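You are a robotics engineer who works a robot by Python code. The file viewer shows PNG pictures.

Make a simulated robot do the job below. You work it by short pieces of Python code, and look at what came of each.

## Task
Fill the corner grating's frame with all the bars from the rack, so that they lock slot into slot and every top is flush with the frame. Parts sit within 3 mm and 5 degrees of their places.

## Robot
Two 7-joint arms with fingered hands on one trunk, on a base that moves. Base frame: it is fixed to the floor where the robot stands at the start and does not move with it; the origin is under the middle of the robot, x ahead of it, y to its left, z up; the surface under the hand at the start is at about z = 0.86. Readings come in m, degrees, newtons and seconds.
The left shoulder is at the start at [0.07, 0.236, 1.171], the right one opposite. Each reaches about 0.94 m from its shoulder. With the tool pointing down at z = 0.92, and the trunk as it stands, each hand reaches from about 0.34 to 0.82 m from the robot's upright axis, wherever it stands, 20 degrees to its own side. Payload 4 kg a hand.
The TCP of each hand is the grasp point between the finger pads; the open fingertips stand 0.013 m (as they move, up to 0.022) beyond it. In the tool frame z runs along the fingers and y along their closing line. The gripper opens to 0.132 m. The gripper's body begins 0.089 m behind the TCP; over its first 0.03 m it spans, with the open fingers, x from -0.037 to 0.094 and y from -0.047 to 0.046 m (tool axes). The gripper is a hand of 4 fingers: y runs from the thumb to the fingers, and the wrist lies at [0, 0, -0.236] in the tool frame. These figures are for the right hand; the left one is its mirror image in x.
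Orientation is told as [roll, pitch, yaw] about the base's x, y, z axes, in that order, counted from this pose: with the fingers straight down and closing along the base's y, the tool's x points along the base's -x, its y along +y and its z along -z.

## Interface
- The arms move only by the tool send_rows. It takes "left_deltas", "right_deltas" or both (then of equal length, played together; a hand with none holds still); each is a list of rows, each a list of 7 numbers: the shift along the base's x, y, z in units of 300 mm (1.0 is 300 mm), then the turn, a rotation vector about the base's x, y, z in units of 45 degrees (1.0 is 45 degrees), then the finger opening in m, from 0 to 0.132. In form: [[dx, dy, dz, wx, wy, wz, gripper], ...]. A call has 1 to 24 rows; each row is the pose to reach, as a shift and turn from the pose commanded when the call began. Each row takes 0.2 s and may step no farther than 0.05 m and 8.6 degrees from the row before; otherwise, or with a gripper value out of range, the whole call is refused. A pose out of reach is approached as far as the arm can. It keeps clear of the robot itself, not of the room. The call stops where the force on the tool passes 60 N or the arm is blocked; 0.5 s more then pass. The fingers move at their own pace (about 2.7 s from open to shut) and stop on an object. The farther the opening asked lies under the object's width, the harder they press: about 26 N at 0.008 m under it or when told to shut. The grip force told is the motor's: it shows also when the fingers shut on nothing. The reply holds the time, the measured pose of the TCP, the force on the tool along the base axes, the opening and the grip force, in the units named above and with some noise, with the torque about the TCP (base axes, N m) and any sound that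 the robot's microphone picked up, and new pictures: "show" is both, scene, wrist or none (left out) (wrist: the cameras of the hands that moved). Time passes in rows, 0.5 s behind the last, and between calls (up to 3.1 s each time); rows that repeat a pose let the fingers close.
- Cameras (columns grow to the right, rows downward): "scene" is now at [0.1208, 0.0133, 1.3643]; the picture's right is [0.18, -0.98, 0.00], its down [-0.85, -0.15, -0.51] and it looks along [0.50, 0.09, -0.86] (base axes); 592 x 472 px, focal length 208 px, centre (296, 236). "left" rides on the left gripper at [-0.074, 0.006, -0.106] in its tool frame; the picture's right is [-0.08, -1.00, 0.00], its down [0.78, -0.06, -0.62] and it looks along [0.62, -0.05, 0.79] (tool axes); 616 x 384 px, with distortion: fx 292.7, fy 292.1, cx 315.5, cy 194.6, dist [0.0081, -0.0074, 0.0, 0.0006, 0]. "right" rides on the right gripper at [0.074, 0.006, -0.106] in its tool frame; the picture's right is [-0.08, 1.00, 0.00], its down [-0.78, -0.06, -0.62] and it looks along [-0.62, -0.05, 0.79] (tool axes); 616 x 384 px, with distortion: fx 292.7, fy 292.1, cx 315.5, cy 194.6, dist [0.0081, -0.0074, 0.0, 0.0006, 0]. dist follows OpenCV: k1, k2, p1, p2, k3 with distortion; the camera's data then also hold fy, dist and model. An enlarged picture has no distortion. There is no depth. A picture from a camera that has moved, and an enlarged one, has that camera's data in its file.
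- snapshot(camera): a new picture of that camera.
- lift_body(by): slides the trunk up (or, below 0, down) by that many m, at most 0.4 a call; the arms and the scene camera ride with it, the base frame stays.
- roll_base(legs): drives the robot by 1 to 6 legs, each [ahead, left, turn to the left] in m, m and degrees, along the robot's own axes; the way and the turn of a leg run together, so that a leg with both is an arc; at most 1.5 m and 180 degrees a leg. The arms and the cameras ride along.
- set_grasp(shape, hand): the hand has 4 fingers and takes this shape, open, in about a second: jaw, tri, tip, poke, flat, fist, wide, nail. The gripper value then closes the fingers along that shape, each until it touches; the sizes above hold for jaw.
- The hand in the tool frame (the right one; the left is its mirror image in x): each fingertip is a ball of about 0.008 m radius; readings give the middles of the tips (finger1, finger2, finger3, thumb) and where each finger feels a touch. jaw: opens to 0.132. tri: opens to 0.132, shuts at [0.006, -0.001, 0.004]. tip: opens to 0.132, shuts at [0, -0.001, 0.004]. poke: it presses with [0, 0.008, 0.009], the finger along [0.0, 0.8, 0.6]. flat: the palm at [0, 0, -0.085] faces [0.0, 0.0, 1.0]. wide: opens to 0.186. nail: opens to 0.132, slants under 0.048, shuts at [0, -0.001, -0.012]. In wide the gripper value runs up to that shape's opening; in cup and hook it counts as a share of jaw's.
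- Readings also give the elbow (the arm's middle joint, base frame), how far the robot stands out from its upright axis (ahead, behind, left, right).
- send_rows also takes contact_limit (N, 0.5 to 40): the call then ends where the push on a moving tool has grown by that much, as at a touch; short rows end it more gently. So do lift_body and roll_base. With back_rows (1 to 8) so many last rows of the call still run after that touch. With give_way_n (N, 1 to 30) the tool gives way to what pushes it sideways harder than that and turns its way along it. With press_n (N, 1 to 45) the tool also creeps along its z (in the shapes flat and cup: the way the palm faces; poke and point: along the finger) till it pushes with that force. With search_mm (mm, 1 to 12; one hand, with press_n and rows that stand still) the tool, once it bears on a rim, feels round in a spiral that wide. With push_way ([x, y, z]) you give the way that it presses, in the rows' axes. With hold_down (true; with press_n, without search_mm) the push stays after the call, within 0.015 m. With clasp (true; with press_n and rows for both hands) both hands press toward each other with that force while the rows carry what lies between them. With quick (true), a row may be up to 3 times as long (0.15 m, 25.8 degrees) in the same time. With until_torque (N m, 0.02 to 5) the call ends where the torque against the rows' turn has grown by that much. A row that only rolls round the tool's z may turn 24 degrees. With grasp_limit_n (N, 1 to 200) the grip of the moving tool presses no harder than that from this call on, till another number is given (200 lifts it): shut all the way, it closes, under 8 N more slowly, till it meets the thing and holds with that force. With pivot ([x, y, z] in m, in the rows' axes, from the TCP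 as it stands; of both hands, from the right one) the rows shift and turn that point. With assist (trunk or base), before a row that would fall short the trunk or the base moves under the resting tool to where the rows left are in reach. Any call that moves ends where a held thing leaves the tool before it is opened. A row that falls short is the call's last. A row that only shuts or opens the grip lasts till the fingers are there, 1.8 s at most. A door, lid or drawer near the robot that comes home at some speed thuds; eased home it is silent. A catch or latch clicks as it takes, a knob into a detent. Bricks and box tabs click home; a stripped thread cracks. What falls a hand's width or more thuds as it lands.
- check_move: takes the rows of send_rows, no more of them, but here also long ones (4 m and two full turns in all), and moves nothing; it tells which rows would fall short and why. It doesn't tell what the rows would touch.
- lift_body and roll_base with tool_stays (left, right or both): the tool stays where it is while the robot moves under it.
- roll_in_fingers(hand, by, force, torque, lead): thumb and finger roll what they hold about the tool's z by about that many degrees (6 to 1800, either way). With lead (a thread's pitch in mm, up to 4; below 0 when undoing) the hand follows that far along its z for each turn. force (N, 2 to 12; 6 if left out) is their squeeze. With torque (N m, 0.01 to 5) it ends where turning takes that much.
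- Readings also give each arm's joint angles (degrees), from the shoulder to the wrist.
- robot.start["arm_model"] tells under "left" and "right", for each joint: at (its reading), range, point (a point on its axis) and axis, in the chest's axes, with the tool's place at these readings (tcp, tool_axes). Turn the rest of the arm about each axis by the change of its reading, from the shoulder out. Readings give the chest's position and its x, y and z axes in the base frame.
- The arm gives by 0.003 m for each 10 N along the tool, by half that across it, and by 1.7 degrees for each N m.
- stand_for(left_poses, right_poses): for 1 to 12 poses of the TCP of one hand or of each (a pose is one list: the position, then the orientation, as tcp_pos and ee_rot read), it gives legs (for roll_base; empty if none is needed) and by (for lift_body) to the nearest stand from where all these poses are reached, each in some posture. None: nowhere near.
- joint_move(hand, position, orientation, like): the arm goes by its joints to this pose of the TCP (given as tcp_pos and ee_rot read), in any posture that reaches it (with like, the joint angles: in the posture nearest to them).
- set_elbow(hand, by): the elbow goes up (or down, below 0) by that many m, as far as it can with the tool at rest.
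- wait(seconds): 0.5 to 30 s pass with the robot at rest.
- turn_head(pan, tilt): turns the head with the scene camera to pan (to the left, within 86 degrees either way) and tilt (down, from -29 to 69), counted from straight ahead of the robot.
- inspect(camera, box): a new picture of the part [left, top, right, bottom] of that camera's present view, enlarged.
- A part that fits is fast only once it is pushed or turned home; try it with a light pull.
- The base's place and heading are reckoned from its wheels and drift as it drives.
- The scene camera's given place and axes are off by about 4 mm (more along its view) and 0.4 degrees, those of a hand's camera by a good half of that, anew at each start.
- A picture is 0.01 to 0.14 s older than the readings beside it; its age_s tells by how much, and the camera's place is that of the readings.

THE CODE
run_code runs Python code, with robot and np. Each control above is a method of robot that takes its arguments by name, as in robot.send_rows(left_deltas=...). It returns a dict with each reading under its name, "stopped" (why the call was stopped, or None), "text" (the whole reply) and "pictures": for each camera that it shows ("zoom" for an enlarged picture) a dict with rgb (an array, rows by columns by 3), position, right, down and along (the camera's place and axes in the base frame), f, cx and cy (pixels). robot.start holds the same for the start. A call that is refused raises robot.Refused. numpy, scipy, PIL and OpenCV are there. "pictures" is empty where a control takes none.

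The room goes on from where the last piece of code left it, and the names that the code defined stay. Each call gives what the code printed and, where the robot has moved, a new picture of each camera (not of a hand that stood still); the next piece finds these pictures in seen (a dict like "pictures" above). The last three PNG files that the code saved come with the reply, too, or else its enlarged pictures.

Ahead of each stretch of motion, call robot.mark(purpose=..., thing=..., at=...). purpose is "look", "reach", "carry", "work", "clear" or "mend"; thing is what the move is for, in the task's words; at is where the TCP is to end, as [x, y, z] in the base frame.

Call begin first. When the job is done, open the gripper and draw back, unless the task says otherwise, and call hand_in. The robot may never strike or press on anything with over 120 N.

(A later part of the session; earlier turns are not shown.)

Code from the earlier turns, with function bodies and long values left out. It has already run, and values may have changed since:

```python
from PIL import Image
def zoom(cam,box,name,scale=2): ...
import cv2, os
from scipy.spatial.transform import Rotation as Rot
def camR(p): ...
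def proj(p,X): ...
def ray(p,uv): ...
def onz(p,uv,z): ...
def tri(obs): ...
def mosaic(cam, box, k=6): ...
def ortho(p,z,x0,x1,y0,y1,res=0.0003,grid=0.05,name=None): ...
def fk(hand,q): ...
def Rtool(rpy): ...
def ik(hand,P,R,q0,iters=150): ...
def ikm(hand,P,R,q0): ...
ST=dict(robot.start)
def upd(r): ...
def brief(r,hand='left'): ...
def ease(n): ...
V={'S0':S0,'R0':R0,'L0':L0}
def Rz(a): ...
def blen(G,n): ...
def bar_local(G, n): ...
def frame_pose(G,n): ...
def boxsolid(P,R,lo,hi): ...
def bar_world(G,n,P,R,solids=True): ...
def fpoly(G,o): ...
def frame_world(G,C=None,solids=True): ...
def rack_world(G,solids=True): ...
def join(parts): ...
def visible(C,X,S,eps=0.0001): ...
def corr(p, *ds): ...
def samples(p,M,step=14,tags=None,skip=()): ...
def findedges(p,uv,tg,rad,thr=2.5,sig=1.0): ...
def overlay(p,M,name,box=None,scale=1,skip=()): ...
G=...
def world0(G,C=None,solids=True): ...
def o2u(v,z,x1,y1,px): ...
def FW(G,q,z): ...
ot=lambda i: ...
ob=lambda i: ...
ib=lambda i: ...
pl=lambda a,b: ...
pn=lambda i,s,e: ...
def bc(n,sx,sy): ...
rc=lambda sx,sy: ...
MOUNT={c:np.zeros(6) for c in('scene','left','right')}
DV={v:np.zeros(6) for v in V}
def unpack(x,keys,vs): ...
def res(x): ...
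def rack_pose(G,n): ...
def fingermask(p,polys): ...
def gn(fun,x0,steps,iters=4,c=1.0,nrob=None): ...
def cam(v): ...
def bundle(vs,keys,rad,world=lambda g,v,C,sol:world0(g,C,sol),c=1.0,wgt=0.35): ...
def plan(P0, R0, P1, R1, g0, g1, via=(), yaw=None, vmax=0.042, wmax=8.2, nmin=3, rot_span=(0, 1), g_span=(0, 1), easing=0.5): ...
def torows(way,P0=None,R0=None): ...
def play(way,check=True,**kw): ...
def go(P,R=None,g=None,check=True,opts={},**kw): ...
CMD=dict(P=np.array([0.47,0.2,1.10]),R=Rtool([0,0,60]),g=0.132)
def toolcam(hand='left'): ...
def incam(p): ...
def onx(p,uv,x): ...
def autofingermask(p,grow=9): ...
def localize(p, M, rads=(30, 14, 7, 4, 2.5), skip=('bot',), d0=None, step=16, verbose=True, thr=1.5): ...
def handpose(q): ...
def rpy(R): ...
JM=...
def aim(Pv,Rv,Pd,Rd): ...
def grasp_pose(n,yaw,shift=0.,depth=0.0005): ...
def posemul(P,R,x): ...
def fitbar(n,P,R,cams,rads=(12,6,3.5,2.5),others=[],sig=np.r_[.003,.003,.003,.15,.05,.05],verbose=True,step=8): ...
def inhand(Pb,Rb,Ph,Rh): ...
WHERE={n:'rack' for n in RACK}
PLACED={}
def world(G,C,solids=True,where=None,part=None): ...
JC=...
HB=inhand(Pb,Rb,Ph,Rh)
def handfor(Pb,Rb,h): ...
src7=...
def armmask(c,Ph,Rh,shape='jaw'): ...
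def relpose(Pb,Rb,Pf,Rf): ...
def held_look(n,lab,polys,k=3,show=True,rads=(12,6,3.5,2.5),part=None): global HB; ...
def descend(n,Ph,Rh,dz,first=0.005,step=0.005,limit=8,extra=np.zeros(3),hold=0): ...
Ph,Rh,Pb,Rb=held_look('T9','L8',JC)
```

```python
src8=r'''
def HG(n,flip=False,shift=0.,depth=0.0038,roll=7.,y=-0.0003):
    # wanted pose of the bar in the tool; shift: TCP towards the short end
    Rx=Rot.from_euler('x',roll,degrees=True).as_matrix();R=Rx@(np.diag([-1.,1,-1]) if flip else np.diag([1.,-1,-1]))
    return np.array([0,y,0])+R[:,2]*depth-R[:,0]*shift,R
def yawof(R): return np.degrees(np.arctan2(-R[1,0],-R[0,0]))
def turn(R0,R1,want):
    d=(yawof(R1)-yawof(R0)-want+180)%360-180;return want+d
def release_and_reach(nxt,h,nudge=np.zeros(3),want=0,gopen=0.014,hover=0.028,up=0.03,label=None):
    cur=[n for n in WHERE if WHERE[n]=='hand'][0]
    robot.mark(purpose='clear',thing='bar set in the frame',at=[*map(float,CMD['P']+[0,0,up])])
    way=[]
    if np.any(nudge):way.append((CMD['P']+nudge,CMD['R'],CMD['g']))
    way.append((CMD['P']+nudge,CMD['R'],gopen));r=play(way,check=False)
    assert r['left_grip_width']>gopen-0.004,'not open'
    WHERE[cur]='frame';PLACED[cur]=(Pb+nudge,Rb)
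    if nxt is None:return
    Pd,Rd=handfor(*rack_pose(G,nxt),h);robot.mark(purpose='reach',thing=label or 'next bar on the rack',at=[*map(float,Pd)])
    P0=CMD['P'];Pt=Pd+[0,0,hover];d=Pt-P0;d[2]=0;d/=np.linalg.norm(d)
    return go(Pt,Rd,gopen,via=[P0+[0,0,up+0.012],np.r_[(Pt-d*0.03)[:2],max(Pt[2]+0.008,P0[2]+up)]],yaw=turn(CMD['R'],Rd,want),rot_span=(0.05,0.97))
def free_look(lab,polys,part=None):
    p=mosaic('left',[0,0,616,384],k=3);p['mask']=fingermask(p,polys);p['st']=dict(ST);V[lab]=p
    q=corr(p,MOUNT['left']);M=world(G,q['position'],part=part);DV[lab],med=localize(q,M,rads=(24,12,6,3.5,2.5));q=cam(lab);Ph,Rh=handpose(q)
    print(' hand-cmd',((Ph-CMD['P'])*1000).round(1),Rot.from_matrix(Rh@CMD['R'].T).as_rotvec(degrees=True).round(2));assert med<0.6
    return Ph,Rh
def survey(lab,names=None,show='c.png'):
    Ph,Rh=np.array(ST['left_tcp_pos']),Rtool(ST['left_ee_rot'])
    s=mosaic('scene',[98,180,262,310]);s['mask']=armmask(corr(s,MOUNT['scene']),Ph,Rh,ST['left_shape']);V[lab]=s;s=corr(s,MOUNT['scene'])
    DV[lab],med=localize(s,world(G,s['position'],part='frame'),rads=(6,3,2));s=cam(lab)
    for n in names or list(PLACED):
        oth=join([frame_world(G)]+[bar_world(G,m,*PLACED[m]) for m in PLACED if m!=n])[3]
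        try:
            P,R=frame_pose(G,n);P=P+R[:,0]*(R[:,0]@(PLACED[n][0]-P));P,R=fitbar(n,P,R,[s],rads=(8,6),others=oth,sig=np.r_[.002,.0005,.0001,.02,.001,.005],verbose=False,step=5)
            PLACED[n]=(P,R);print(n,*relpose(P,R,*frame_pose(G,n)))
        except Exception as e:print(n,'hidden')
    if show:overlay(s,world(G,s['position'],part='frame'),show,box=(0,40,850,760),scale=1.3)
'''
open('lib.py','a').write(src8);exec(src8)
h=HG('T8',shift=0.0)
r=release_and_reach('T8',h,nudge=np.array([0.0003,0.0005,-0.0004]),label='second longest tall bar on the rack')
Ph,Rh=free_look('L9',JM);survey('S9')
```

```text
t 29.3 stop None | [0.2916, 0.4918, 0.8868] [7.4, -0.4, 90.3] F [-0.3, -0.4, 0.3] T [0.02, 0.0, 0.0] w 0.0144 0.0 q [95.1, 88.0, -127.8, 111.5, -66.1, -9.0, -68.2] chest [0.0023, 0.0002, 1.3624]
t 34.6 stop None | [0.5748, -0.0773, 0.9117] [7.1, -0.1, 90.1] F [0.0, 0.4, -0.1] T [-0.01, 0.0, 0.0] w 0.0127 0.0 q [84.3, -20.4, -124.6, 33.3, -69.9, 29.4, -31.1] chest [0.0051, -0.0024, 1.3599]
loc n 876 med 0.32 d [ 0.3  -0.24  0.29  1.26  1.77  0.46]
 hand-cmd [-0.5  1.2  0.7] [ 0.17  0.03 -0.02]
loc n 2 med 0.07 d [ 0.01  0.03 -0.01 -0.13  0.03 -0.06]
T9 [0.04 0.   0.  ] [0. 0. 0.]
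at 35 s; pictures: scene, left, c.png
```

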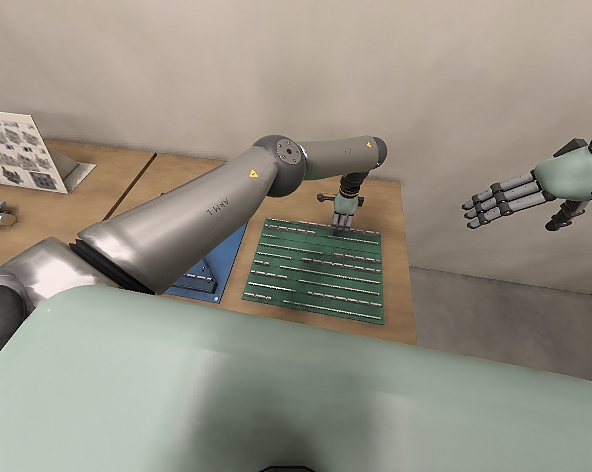

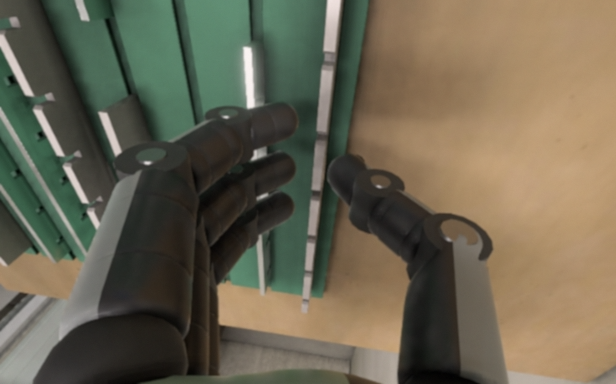

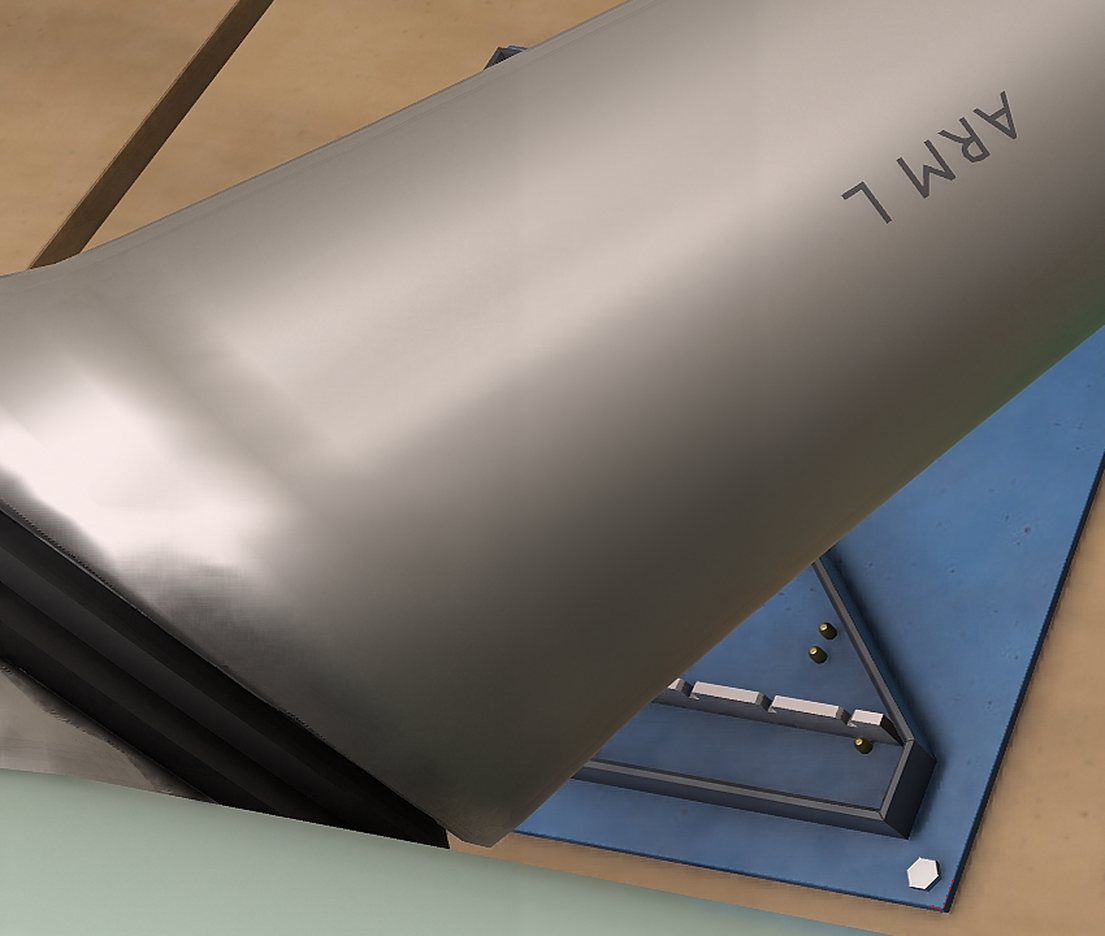

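```python
src9=r'''
def pick(n,h,Ph,Rh,close=0.0,label=None):
    global HB
    Pd,Rd=handfor(*rack_pose(G,n),h);P1,R1=aim(Ph,Rh,Pd,Rd)
    way=plan(CMD['P'],CMD['R'],P1,R1,CMD['g'],CMD['g'],via=[P1+[0,0,0.016]],nmin=4,rot_span=(0,0.6))
    r=play(way+[(P1,R1,close)]);print(' touch',r.get('left_touch'))
    assert not r['stopped'] and r['left_gripper_force']>10 and r.get('left_touch')
    WHERE[n]='hand';HB=h;return r
def carry(n,want=0,hover=0.036,up=0.05,label=None):
    Pf,Rf=frame_pose(G,n);Pd,Rd=handfor(Pf+[0,0,hover],Rf,HB);P0=CMD['P'];d=Pd-P0;d[2]=0;L=np.linalg.norm(d);d/=L
    robot.mark(purpose='carry',thing=label or 'bar, to its place in the frame',at=[*map(float,Pd-[0,0,hover])])
    z=max(P0[2]+up+0.004,Pd[2]+0.016)
    lift=plan(P0,CMD['R'],P0+[0,0,0.008],CMD['R'],CMD['g'],CMD['g'],nmin=1)
    way=lift+plan(lift[-1][0],CMD['R'],Pd,Rd,CMD['g'],CMD['g'],via=[np.r_[P0[:2],z],np.r_[(Pd-d*0.02)[:2],z]],yaw=turn(CMD['R'],Rd,want),rot_span=(0.06/(L+0.06),0.96))
    r=play(way);print(' touch',r.get('left_touch'));assert not r['stopped'];return r
def placed_check(lab,names=None):
    q,s=cam(lab),cam(lab+'s');held=[n for n in WHERE if WHERE[n]=='hand']
    for n in names or list(PLACED):
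        oth=join([frame_world(G)]+[bar_world(G,m,*PLACED[m]) for m in PLACED if m!=n]+[bar_world(G,m,Pb,Rb) for m in held])[3]
        try:
            P,R=PLACED[n];P,R=fitbar(n,P,R,[q,s],rads=(8,4,2.5),others=oth,sig=np.r_[.002,.0007,.0005,.03,.003,.005],verbose=False,step=8)
            PLACED[n]=(P,R);print('  placed',n,*relpose(P,R,*frame_pose(G,n)))
        except Exception as e:print('  placed',n,'hidden')
'''
open('lib.py','a').write(src9);exec(src9)
r=pick('T8',h,Ph,Rh);r=carry('T8',label='second tall bar, to its pins in the frame')
Ph,Rh,Pb,Rb=held_look('T8','L10',JC);placed_check('L10')
```

```text
t 37.6 stop None | [0.5749, -0.0793, 0.8809] [7.1, -0.2, 90.1] F [-0.2, -0.5, -0.6] T [0.03, 0.01, -0.01] w 0.0007 25.9 q [81.9, -23.5, -135.6, 30.1, -62.3, 37.1, -26.3] chest [0.0052, -0.0031, 1.3579]
 touch [[-0.0232, 0.0019, 0.0044], [0.0007, 0.0019, 0.0039], [0.0238, 0.0016, 0.004], [-0.0002, -0.0033, 0.0041]]
t 43.0 stop None | [0.3302, 0.5081, 0.9181] [7.1, -0.1, 90.1] F [0.4, 0.7, -3.5] T [0.02, 0.01, 0.0] w 0.0007 26.0 q [99.6, 86.1, -125.1, 107.1, -71.9, -4.4, -69.8] chest [0.0028, 0.001, 1.3606]
 touch [[-0.0227, 0.0025, 0.0042], [-0.0003, 0.002, 0.004], [0.0234, 0.0015, 0.0038], [0.0007, -0.0042, 0.0042]]
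loc n 551 med 0.54 d [ 0.71 -0.82  0.15 -1.37  1.24  2.38]
bar T8 n [396] med 0.26 inl 0.89 sd [0.26 0.05 0.45 0.13 0.2  0.03]
 hand cam only: bar-target [-0.23  0.5  36.5 ] [ 1.17 -0.07 -0.23]
loc n 667 med 0.20 d [ 0.04  0.07  0.07  0.11  0.11 -0.02]
bar T8 n [394, 119] med 0.29 inl 0.91 sd [0.2  0.05 0.31 0.13 0.14 0.03]
 both: bar-target [ 0.01  0.46 36.08] [ 1.21 -0.2  -0.22] | in hand [-0.68  0.69 -5.2 ] roll 8.4 | hand-cmd [ 0.8 -0.7 -1.4] [ 0.15 -0.14 -0.07]
  placed T9 [-0.61 -0.19 -0.12] [-0.02 -0.08 -0.02]
at 43 s; pictures: scene, left, a.png, b.png
```

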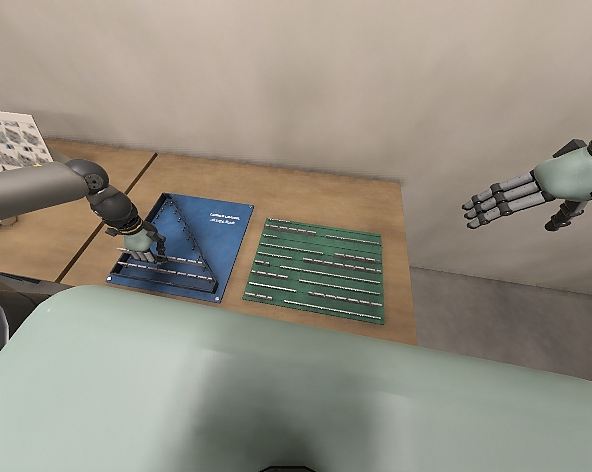

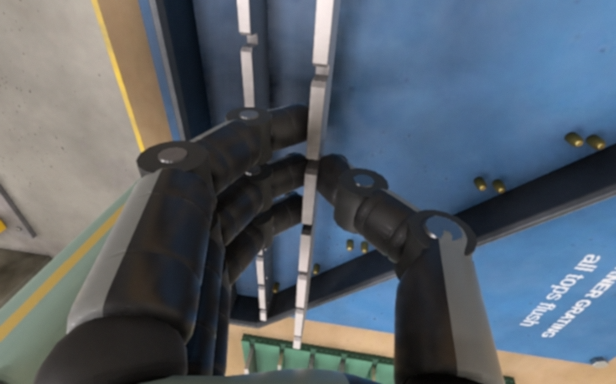

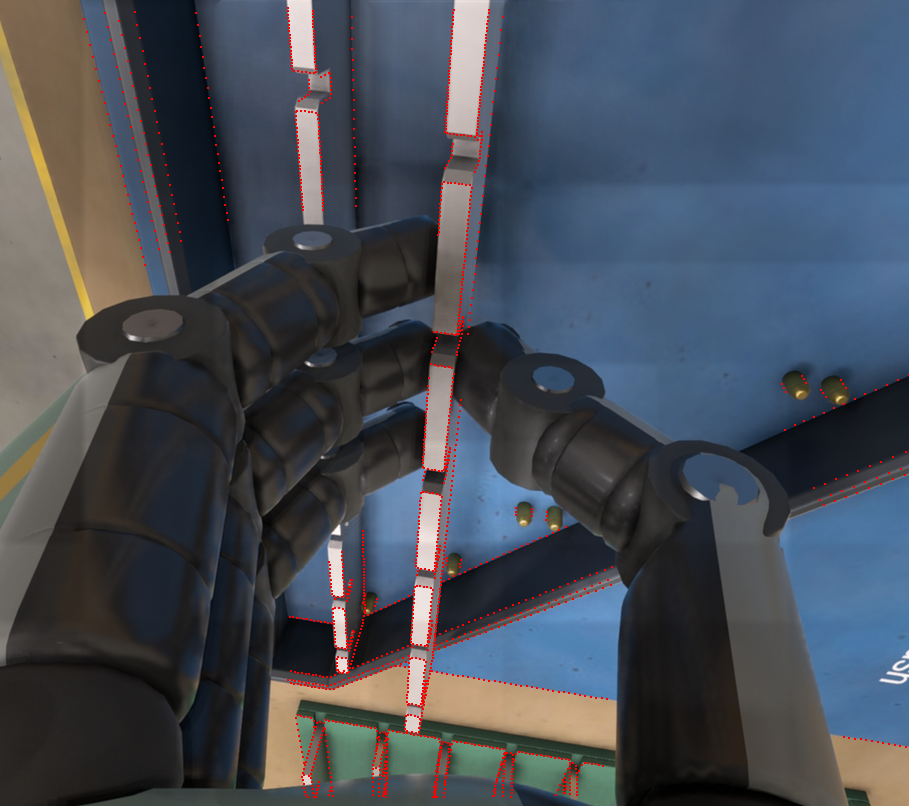

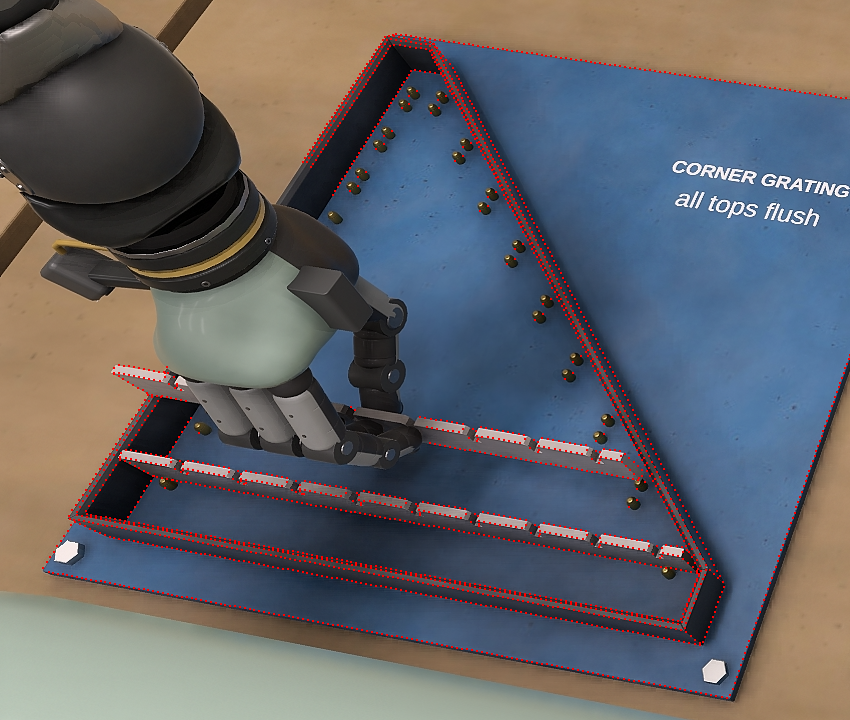

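```python
G['cl']=0.0007
r=descend('T8',Ph,Rh,0.0,step=0.005,limit=8)
Ph,Rh,Pb,Rb=held_look('T8','L11',JC,show=False);placed_check('L11')
```

```text
t 45.0 stop None | [0.3292, 0.5091, 0.8834] [8.2, -0.2, 90.2] F [-0.4, -2.7, -2.6] T [-0.01, -0.04, 0.01] w 0.0007 25.9 q [94.2, 81.9, -127.1, 102.9, -65.4, -3.9, -70.1] chest [0.0028, 0.0006, 1.3606]
loc n 447 med 0.51 d [-0.13 -1.29 -0.45 -0.37 -2.    0.09]
bar T8 n [387] med 0.29 inl 0.90 sd [0.25 0.06 0.44 0.13 0.19 0.03]
 hand cam only: bar-target [-0.38  0.49  0.68] [-0.39  0.24 -0.05]
loc n 655 med 0.14 d [-0.05  0.05 -0.11 -0.06  0.21  0.03]
bar T8 n [387, 112] med 0.23 inl 0.92 sd [0.16 0.04 0.26 0.13 0.13 0.03]
 both: bar-target [-0.4   0.5   0.73] [-0.39  0.26 -0.05] | in hand [-0.85  0.67 -5.83] roll 7.9 | hand-cmd [ 1.2 -0.4 -1.3] [ 0.1  -0.05 -0.26]
  placed T9 [-0.21 -0.22 -0.14] [-0.14 -0.07 -0.01]
at 45 s; pictures: scene, left, 367_zoom.png, 368_zoom.png, 369_zoom.png
```

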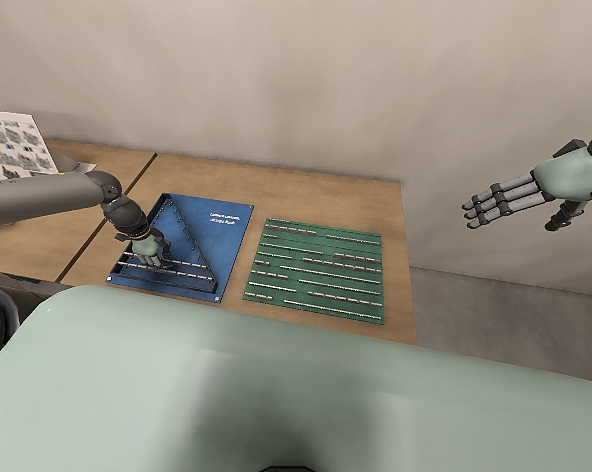

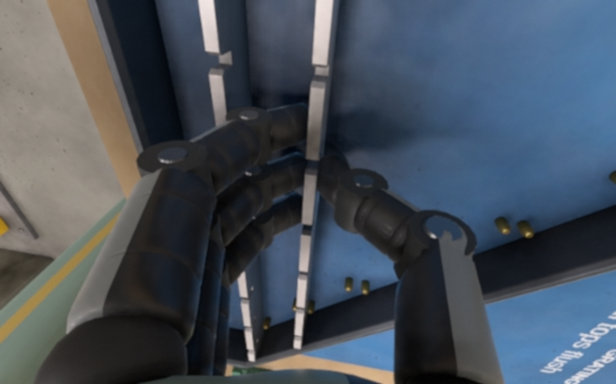

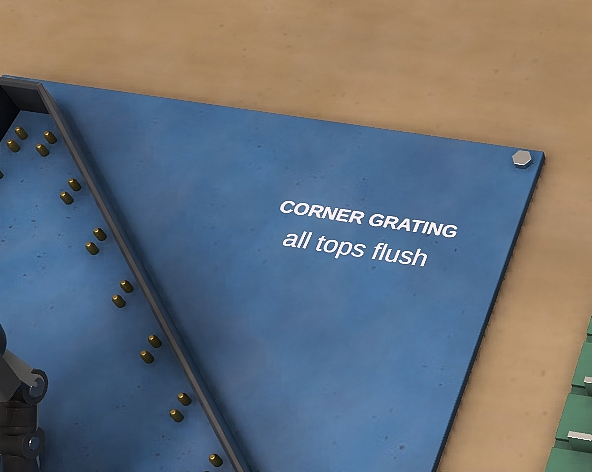

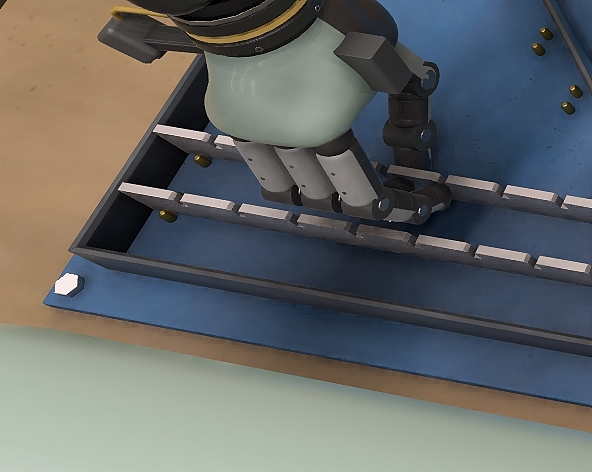

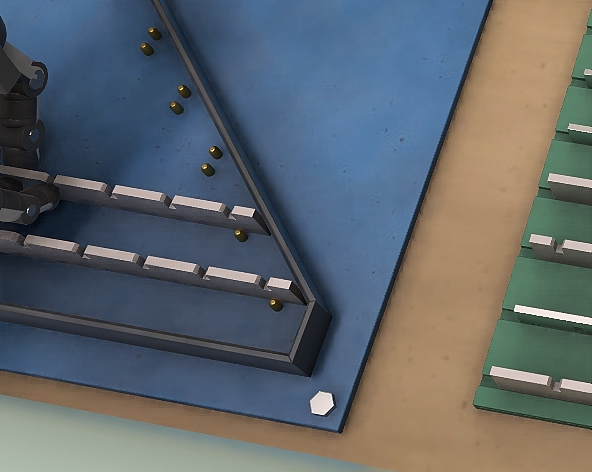

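```python
cnt=[12]
def lab():cnt[0]+=1;return 'L%d'%cnt[0]
def tidy():
    for k in list(V)[9:-6]:
        if 'rgb' in V[k] and k not in('L3','L4'):del V[k]
h=HG('T7',shift=0.001,depth=0.003,roll=7.5,y=0.0)
r=release_and_reach('T7',h,nudge=np.array([0,0,-0.0006]),label='third tall bar on the rack')
Ph,Rh=free_look(lab(),JM)
r=pick('T7',h,Ph,Rh);r=carry('T7',label='third tall bar, to its pins in the frame')
l=lab();Ph,Rh,Pb,Rb=held_look('T7',l,JC);placed_check(l)
```

```text
t 46.4 stop None | [0.3291, 0.5095, 0.8837] [8.2, -0.3, 90.2] F [-0.6, 0.2, -0.1] T [-0.01, 0.02, -0.01] w 0.0151 0.0 q [94.2, 81.9, -127.0, 103.0, -65.4, -4.1, -70.1] chest [0.0024, 0.0007, 1.3606]
t 51.6 stop None | [0.4214, -0.0983, 0.9097] [7.7, -0.2, 90.3] F [-0.5, -0.4, -0.1] T [0.02, 0.03, 0.0] w 0.0152 0.1 q [84.9, -6.9, -109.6, 79.4, -70.8, 6.0, -2.9] chest [0.0052, -0.0023, 1.36]
loc n 982 med 0.36 d [-0.87 -1.08  1.46 -0.05  0.88  1.29]
 hand-cmd [-0.3 -0.2 -0.8] [ 0.22  0.23 -0.03]
t 54.2 stop None | [0.4214, -0.0985, 0.8835] [7.3, 0.3, 90.2] F [0.2, -0.4, 0.1] T [0.0, -0.05, 0.0] w 0.001 26.3 q [82.3, -7.4, -111.6, 77.2, -68.5, 4.0, -4.3] chest [0.0052, -0.0024, 1.36]
 touch [[-0.0229, 0.0021, 0.0047], [-0.0003, 0.0017, 0.0041], [0.0223, 0.0019, 0.0039], [-0.0002, -0.0034, 0.0041]]
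t 59.5 stop None | [0.3632, 0.5279, 0.9189] [7.5, 0.1, 90.2] F [0.2, 0.3, -3.8] T [-0.03, 0.01, 0.0] w 0.0017 25.9 q [102.0, 80.6, -128.0, 98.8, -71.0, 0.3, -72.6] chest [0.0038, 0.0004, 1.3575]
 touch [[-0.0237, 0.0013, 0.0035], [0.0002, 0.0024, 0.0045], [0.0236, 0.0018, 0.0033], [-0.0006, -0.0037, 0.0032]]
loc n 597 med 0.41 d [ 0.45 -0.88  0.98  1.89  0.22  1.95]
bar T7 n [364] med 0.26 inl 0.90 sd [0.16 0.05 0.35 0.13 0.2  0.04]
 hand cam only: bar-target [-0.48 -1.08 33.4 ] [ 0.41  0.45 -0.01]
loc n 748 med 0.16 d [-0.02 -0.01 -0.01  0.02  0.09  0.07]
bar T7 n [364, 97] med 0.23 inl 0.92 sd [0.13 0.05 0.27 0.13 0.16 0.03]
 both: bar-target [-0.47 -1.09 33.35] [ 0.42  0.44 -0.02] | in hand [-1.12  0.52 -2.36] roll 7.9 | hand-cmd [-0.9  0.3 -2.1] [ 0.02  0.04 -0.09]
  placed T9 [-0.14 -0.22 -0.09] [-0.14 -0.05 -0.02]
  placed T8 [-0.55  0.37 -0.09] [-0.08  0.08 -0.04]
at 60 s; pictures: scene, left, a.png, b.png
```

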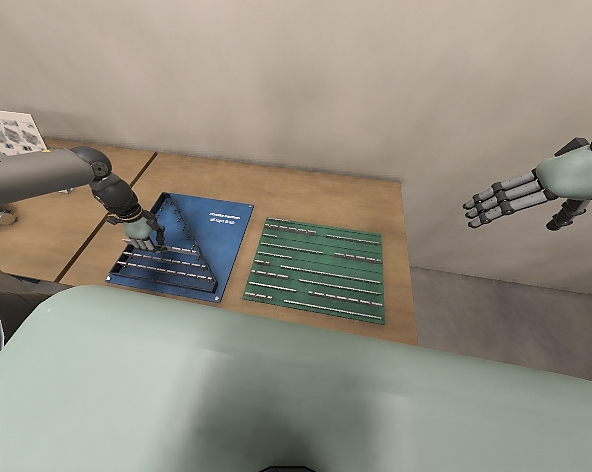

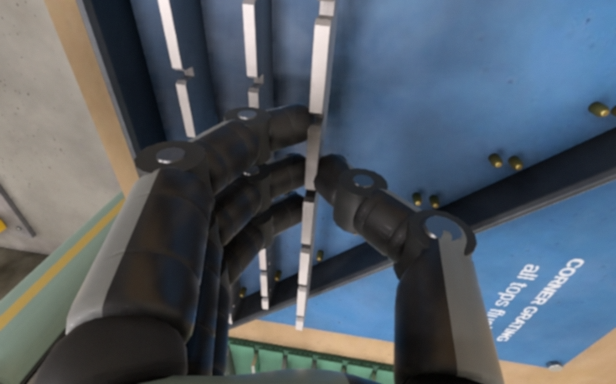

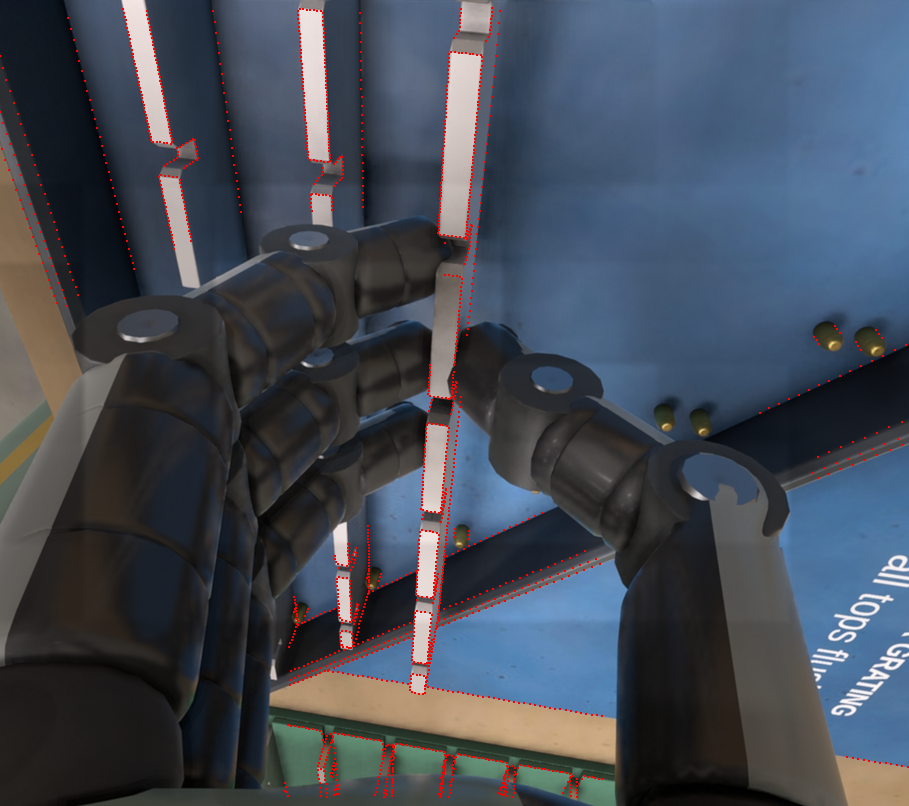

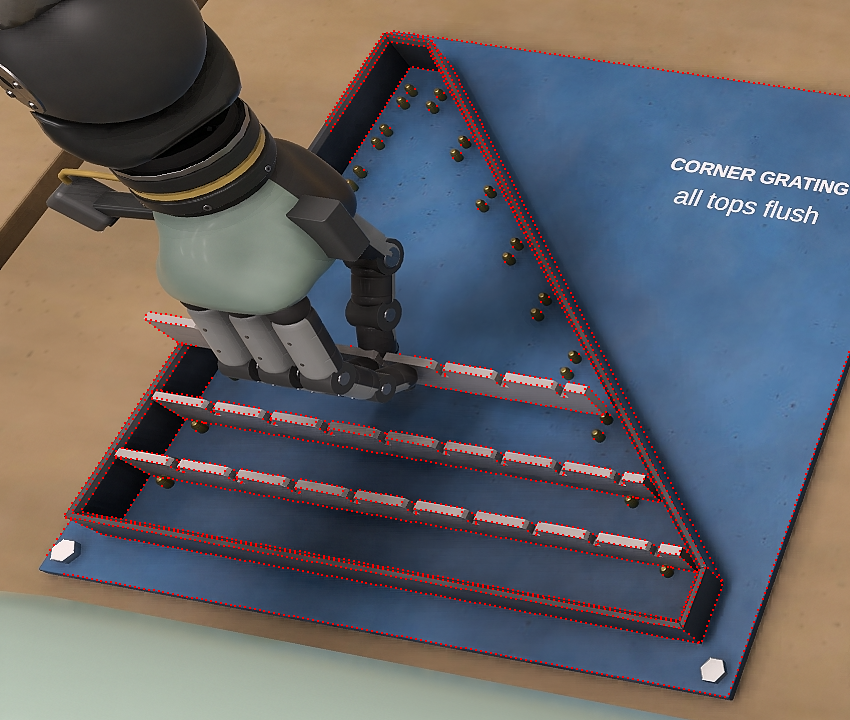

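```python
def seat(n,polys,dz=0.0,limit=8,**kw):
    global Ph,Rh,Pb,Rb
    r=descend(n,Ph,Rh,dz,step=0.005,limit=limit,**kw)
    l=lab();Ph,Rh,Pb,Rb=held_look(n,l,polys,show=False);s=cam(l+'s');Image.fromarray(s['rgb'][40:760,:850]).save('a.png');tidy()
    return r
r=seat('T7',JC)
```

```text
t 61.3 stop None | [0.3658, 0.5256, 0.887] [8.2, 0.2, 90.2] F [-0.9, 0.5, -3.3] T [-0.02, 0.03, 0.05] w 0.0017 25.8 q [96.8, 77.1, -129.0, 95.2, -65.2, 1.3, -72.6] chest [0.0038, 0.0003, 1.3575]
loc n 557 med 0.48 d [-0.15 -1.04 -0.44 -0.06 -0.39  0.16]
bar T7 n [364] med 0.23 inl 0.89 sd [0.16 0.05 0.34 0.13 0.19 0.04]
 hand cam only: bar-target [0.19 0.76 1.4 ] [-1.01  0.57 -0.04]
loc n 742 med 0.15 d [-0.03  0.11 -0.07  0.02  0.15  0.07]
bar T7 n [365, 94] med 0.20 inl 0.91 sd [0.13 0.04 0.26 0.13 0.15 0.03]
 both: bar-target [0.16 0.77 1.46] [-1.01  0.6  -0.04] | in hand [-1.16  0.43 -2.55] roll 7.2 | hand-cmd [-0.3  0.2 -0.8] [ 0.32 -0.23 -0.05]
at 61 s; pictures: scene, left, a.png
```

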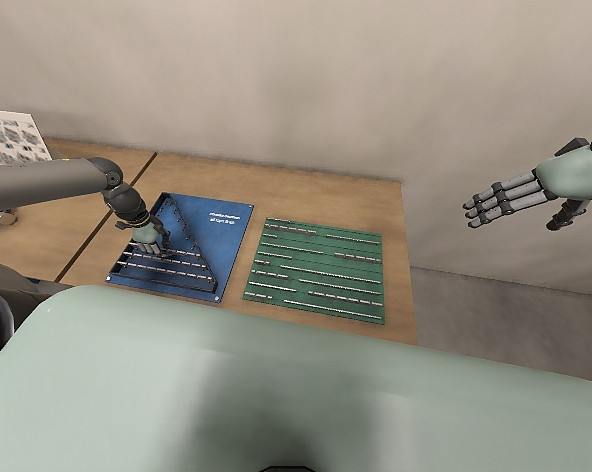

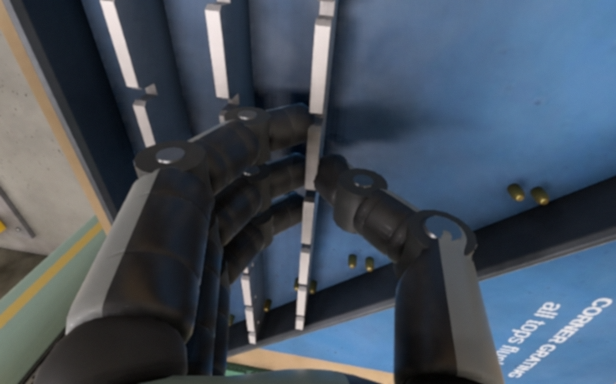

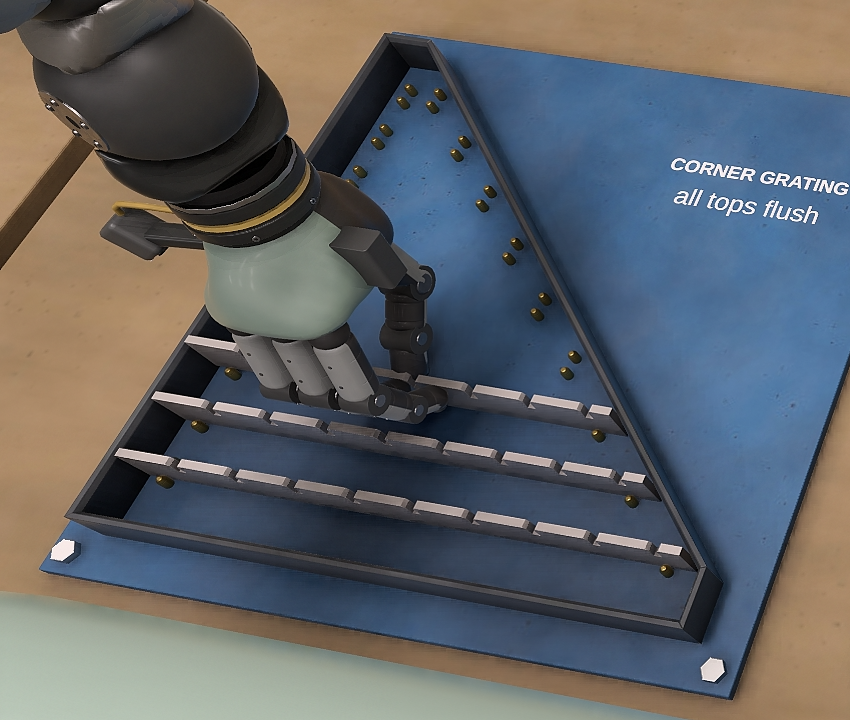

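```python
src10=r'''
def pick(n,h,Ph,Rh,close=0.0,lift=0.):
    global HB
    Pd,Rd=handfor(*rack_pose(G,n),h);P1,R1=aim(Ph,Rh,Pd,Rd)
    way=plan(CMD['P'],CMD['R'],P1,R1,CMD['g'],CMD['g'],via=[P1+[0,0,0.016]],nmin=4,rot_span=(0,0.6))
    r=play(way+[(P1,R1,close)]);print(' touch',r.get('left_touch'))
    assert not r['stopped'] and r['left_gripper_force']>10 and r.get('left_touch')
    WHERE[n]='hand';HB=h;return r
def carry(n,want=0,hover=0.039,up=0.05,label=None,bulge=None):
    Pf,Rf=frame_pose(G,n);Pd,Rd=handfor(Pf+[0,0,hover],Rf,HB);P0=CMD['P'];d=Pd-P0;d[2]=0;L=np.linalg.norm(d);d/=L
    robot.mark(purpose='carry',thing=label or 'bar, to its place in the frame',at=[*map(float,Pd-[0,0,hover])])
    z=max(P0[2]+up+0.004,Pd[2]+0.012);g=CMD['g'];mid=[] if bulge is None else [np.r_[bulge,z]];yw=turn(CMD['R'],Rd,want)
    if abs(yw)>135:
        play(plan(P0,CMD['R'],P0+[0,0,up-0.002],CMD['R'],g,g,nmin=4))
        way=plan(CMD['P'],CMD['R'],Pd,Rd,g,g,via=[np.r_[(P0+d*0.03)[:2],z]]+mid+[np.r_[(Pd-d*0.03)[:2],z]],yaw=yw,wmax=8.55,vmax=0.046)
    else:
        lift=plan(P0,CMD['R'],P0+[0,0,0.008],CMD['R'],g,g,nmin=1)
        way=lift+plan(lift[-1][0],CMD['R'],Pd,Rd,g,g,via=[np.r_[P0[:2],z]]+mid+[np.r_[(Pd-d*0.02)[:2],z]],yaw=yw,rot_span=(0.06/(L+0.06),0.97),vmax=0.046)
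    print(' rows',len(way));r=play(way);print(' touch',r.get('left_touch'));assert not r['stopped'];return r
def release_and_reach(nxt,h,nudge=np.zeros(3),want=0,gopen=0.014,hover=0.028,up=0.03,label=None,bulge=None):
    cur=[n for n in WHERE if WHERE[n]=='hand'][0]
    robot.mark(purpose='clear',thing='bar set in the frame',at=[*map(float,CMD['P']+[0,0,up])])
    way=[]
    if np.any(nudge):way.append((CMD['P']+nudge,CMD['R'],CMD['g']))
    way.append((CMD['P']+nudge,CMD['R'],gopen));big=abs(want)>135
    if big or nxt is None:way+=plan(way[-1][0],CMD['R'],way[-1][0]+[0,0,up],CMD['R'],gopen,gopen,nmin=3)
    r=play(way,check=False)
    assert r['left_grip_width']>gopen-0.004,'not open'
    WHERE[cur]='frame';P,R=frame_pose(G,cur);PLACED[cur]=(np.r_[Pb[:2],P[2]],R)
    if nxt is None:return r
    return reach(nxt,h,want,gopen,hover,0 if big else up,label,bulge)
def reach(nxt,h,want=0,gopen=0.014,hover=0.028,up=0.03,label=None,bulge=None):
    Pd,Rd=handfor(*rack_pose(G,nxt),h);robot.mark(purpose='reach',thing=label or 'next bar on the rack',at=[*map(float,Pd)])
    P0=CMD['P'];Pt=Pd+[0,0,hover];d=Pt-P0;d[2]=0;d/=np.linalg.norm(d);z=max(Pt[2]+0.008,P0[2]+up)
    via=[P0+[0,0,up+0.012] if up else P0+d*0.03+[0,0,0.01]]+([] if bulge is None else [np.r_[bulge,z+0.005]])+[np.r_[(Pt-d*0.03)[:2],z]]
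    return go(Pt,Rd,gopen,via=via,yaw=turn(CMD['R'],Rd,want),rot_span=(0.05,0.97) if up else (0,1),wmax=8.55,vmax=0.046)
'''
open('lib.py','a').write(src10);exec(src10)
h=HG('T6',flip=True,shift=0.0,depth=0.003,roll=7.5,y=0.0);print(rpy(handfor(*rack_pose(G,'T6'),h)[1]))
r=release_and_reach('T6',h,nudge=np.array([0,0,-0.0012]),label='fourth tall bar on the rack')
Ph,Rh=free_look(lab(),JM)
r=pick('T6',h,Ph,Rh);r=carry('T6',want=180,label='fourth tall bar, turned round, to its pins in the frame',bulge=(0.39,0.2))
l=lab();Ph,Rh,Pb,Rb=held_look('T6',l,JC);placed_check(l)
```

```text
[ 7.5     0.     90.2431]
t 62.6 stop None | [0.366, 0.5267, 0.8854] [8.1, 0.2, 90.2] F [0.1, -0.1, 0.2] T [-0.04, 0.0, -0.01] w 0.0157 0.1 q [96.4, 77.0, -129.0, 95.1, -64.8, 1.2, -72.6] chest [0.0036, -0.0, 1.3575]
t 67.6 stop None | [0.3062, -0.1165, 0.9087] [7.6, -0.1, 90.1] F [0.2, 0.9, -1.2] T [-0.01, -0.04, -0.01] w 0.0156 0.0 q [83.5, -9.9, -109.3, 96.9, -70.5, -1.4, 16.5] chest [0.0042, -0.0033, 1.3569]
loc n 864 med 0.36 d [-1.07 -0.59  1.71 -0.77  0.44 -0.3 ]
 hand-cmd [-2.7 -0.2 -2.6] [ 0.15  0.1  -0.05]
t 70.7 stop None | [0.3101, -0.1148, 0.8852] [7.7, -0.1, 90.1] F [-1.3, 0.1, -0.2] T [-0.03, 0.02, 0.02] w 0.0016 25.9 q [81.4, -10.3, -111.6, 93.8, -68.7, -2.5, 14.0] chest [0.0041, -0.0035, 1.3569]
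 touch [[-0.0235, 0.0021, 0.0052], [-0.0003, 0.0023, 0.0042], [0.0233, 0.0016, 0.0048], [-0.0003, -0.003, 0.0034]]
t 71.9 stop None | [0.3106, -0.1167, 0.9317] [7.7, -0.1, 90.2] F [0.0, 0.4, -1.8] T [0.03, -0.03, -0.01] w 0.0016 26.2 q [86.2, -9.7, -108.3, 98.2, -70.8, 1.0, 17.6] chest [0.0041, -0.0034, 1.3633]
 rows 24
t 77.7 stop None | [0.3985, 0.5465, 0.9232] [7.4, -0.1, -89.8] F [0.1, -0.1, -2.3] T [-0.01, 0.0, 0.01] w 0.0016 26.3 q [81.2, 90.0, -104.6, 102.2, -59.7, -6.3, 100.9] chest [0.0025, 0.0013, 1.3597]
 touch [[-0.0225, 0.0015, 0.0035], [-0.0004, 0.002, 0.0031], [0.0228, 0.0014, 0.0032], [0.0003, -0.0026, 0.0037]]
loc n 891 med 0.38 d [-0.43  0.12  1.25  0.34  1.56  1.46]
bar T6 n [356] med 0.18 inl 0.92 sd [0.16 0.05 0.37 0.13 0.26 0.04]
 hand cam only: bar-target [-0.91 -3.4  36.12] [-0.24  0.11  0.51]
loc n 830 med 0.18 d [-0.04  0.02 -0.1  -0.05  0.16  0.1 ]
bar T6 n [356, 71] med 0.18 inl 0.93 sd [0.14 0.04 0.28 0.12 0.19 0.04]
 both: bar-target [-0.91 -3.4  36.1 ] [-0.23  0.12  0.51] | in hand [ 0.1  -0.36 -0.99] roll 7.5 | hand-cmd [-2.9  0.8 -0.8] [-0.23 -0.15  0.05]
  placed T9 [-0.14 -0.18 -0.06] [-0.4  -0.01 -0.  ]
  placed T8 [-0.55  0.38 -0.07] [-0.33  0.07  0.01]
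  placed T7 [ 0.36  0.33 -0.01] [-0.2   0.03  0.  ]
at 78 s; pictures: scene, left, a.png, b.png
```

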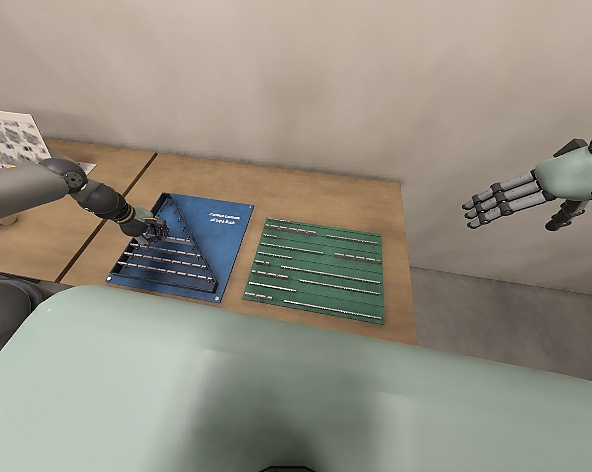

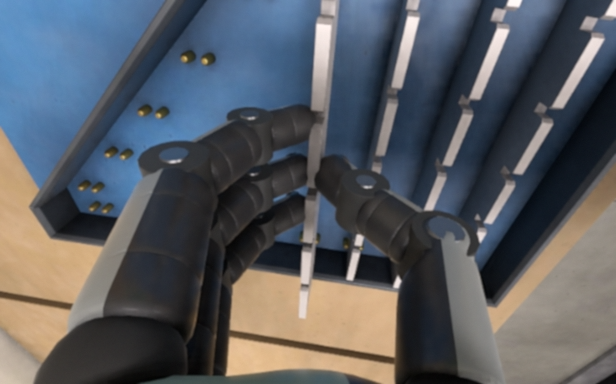

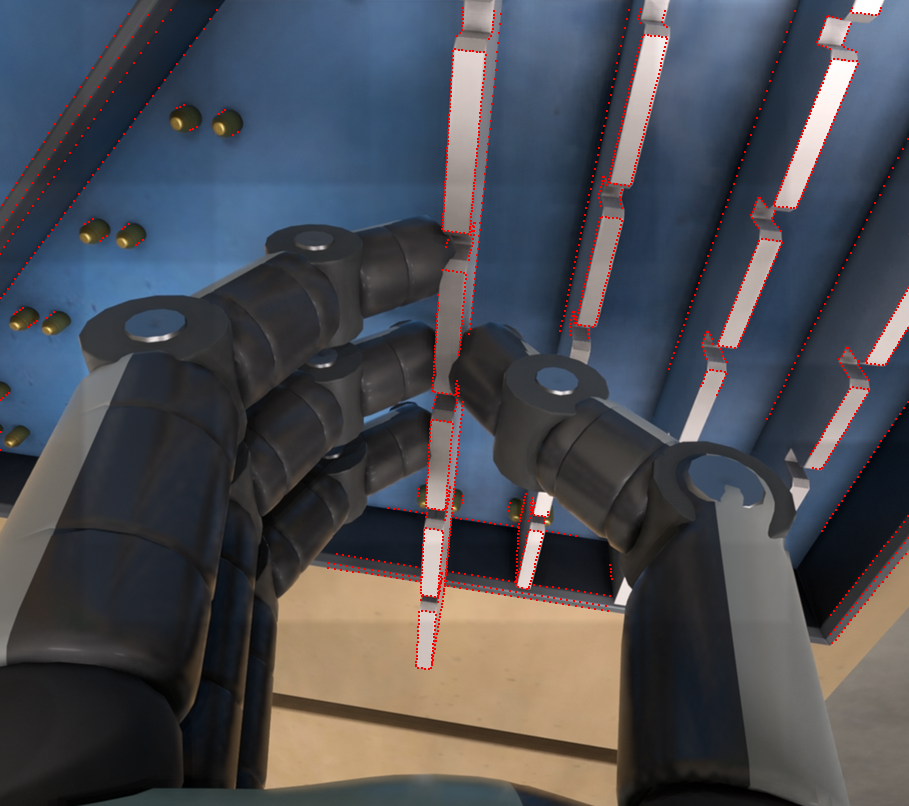

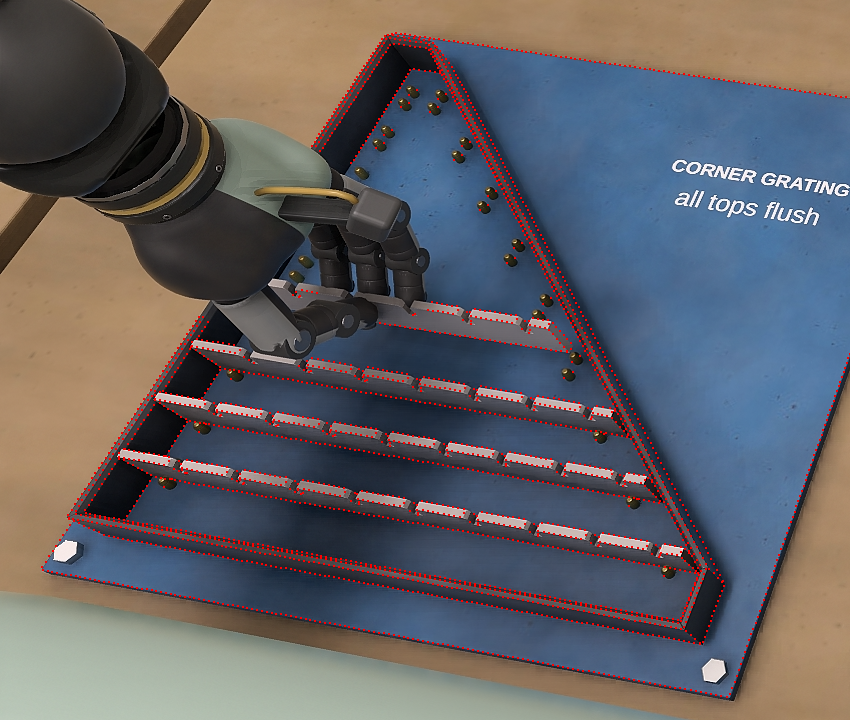

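```python
def aim(Pv,Rv,Pd,Rd,keep=None):
    e=Pv-CMD['P'];k=np.where(np.abs(e)>0.0012,0.7,1.0) if keep is None else keep
    e2=e*k;e2[2]=-0.0006+0.25*(e[2]+0.0006)
    return Pd-e2,Rd@Rv.T@CMD['R']
r=seat('T6',JC,dz=0.014)
```

```text
t 79.2 stop None | [0.4022, 0.5448, 0.9013] [7.8, 0.0, -90.3] F [-0.2, -0.4, -4.0] T [-0.01, 0.0, -0.03] w 0.0016 25.8 q [78.7, 88.0, -106.0, 100.1, -55.3, -6.4, 100.0] chest [0.0026, 0.0013, 1.3597]
loc n 918 med 0.35 d [-0.12  0.16 -0.67 -1.68  0.08  0.42]
bar T6 n [355] med 0.15 inl 0.92 sd [0.16 0.05 0.36 0.12 0.25 0.04]
 hand cam only: bar-target [-0.35  1.25 14.41] [ 0.16  0.18 -0.03]
loc n 828 med 0.16 d [-0.    0.01 -0.07 -0.08  0.14  0.  ]
bar T6 n [355, 65] med 0.15 inl 0.93 sd [0.14 0.04 0.28 0.12 0.2  0.04]
 both: bar-target [-0.35  1.25 14.43] [ 0.17  0.16 -0.03] | in hand [ 0.1  -0.36 -1.01] roll 7.5 | hand-cmd [-0.8  1.2 -0.2] [-0.07  0.01  0.07]
at 79 s; pictures: scene, left, a.png
```

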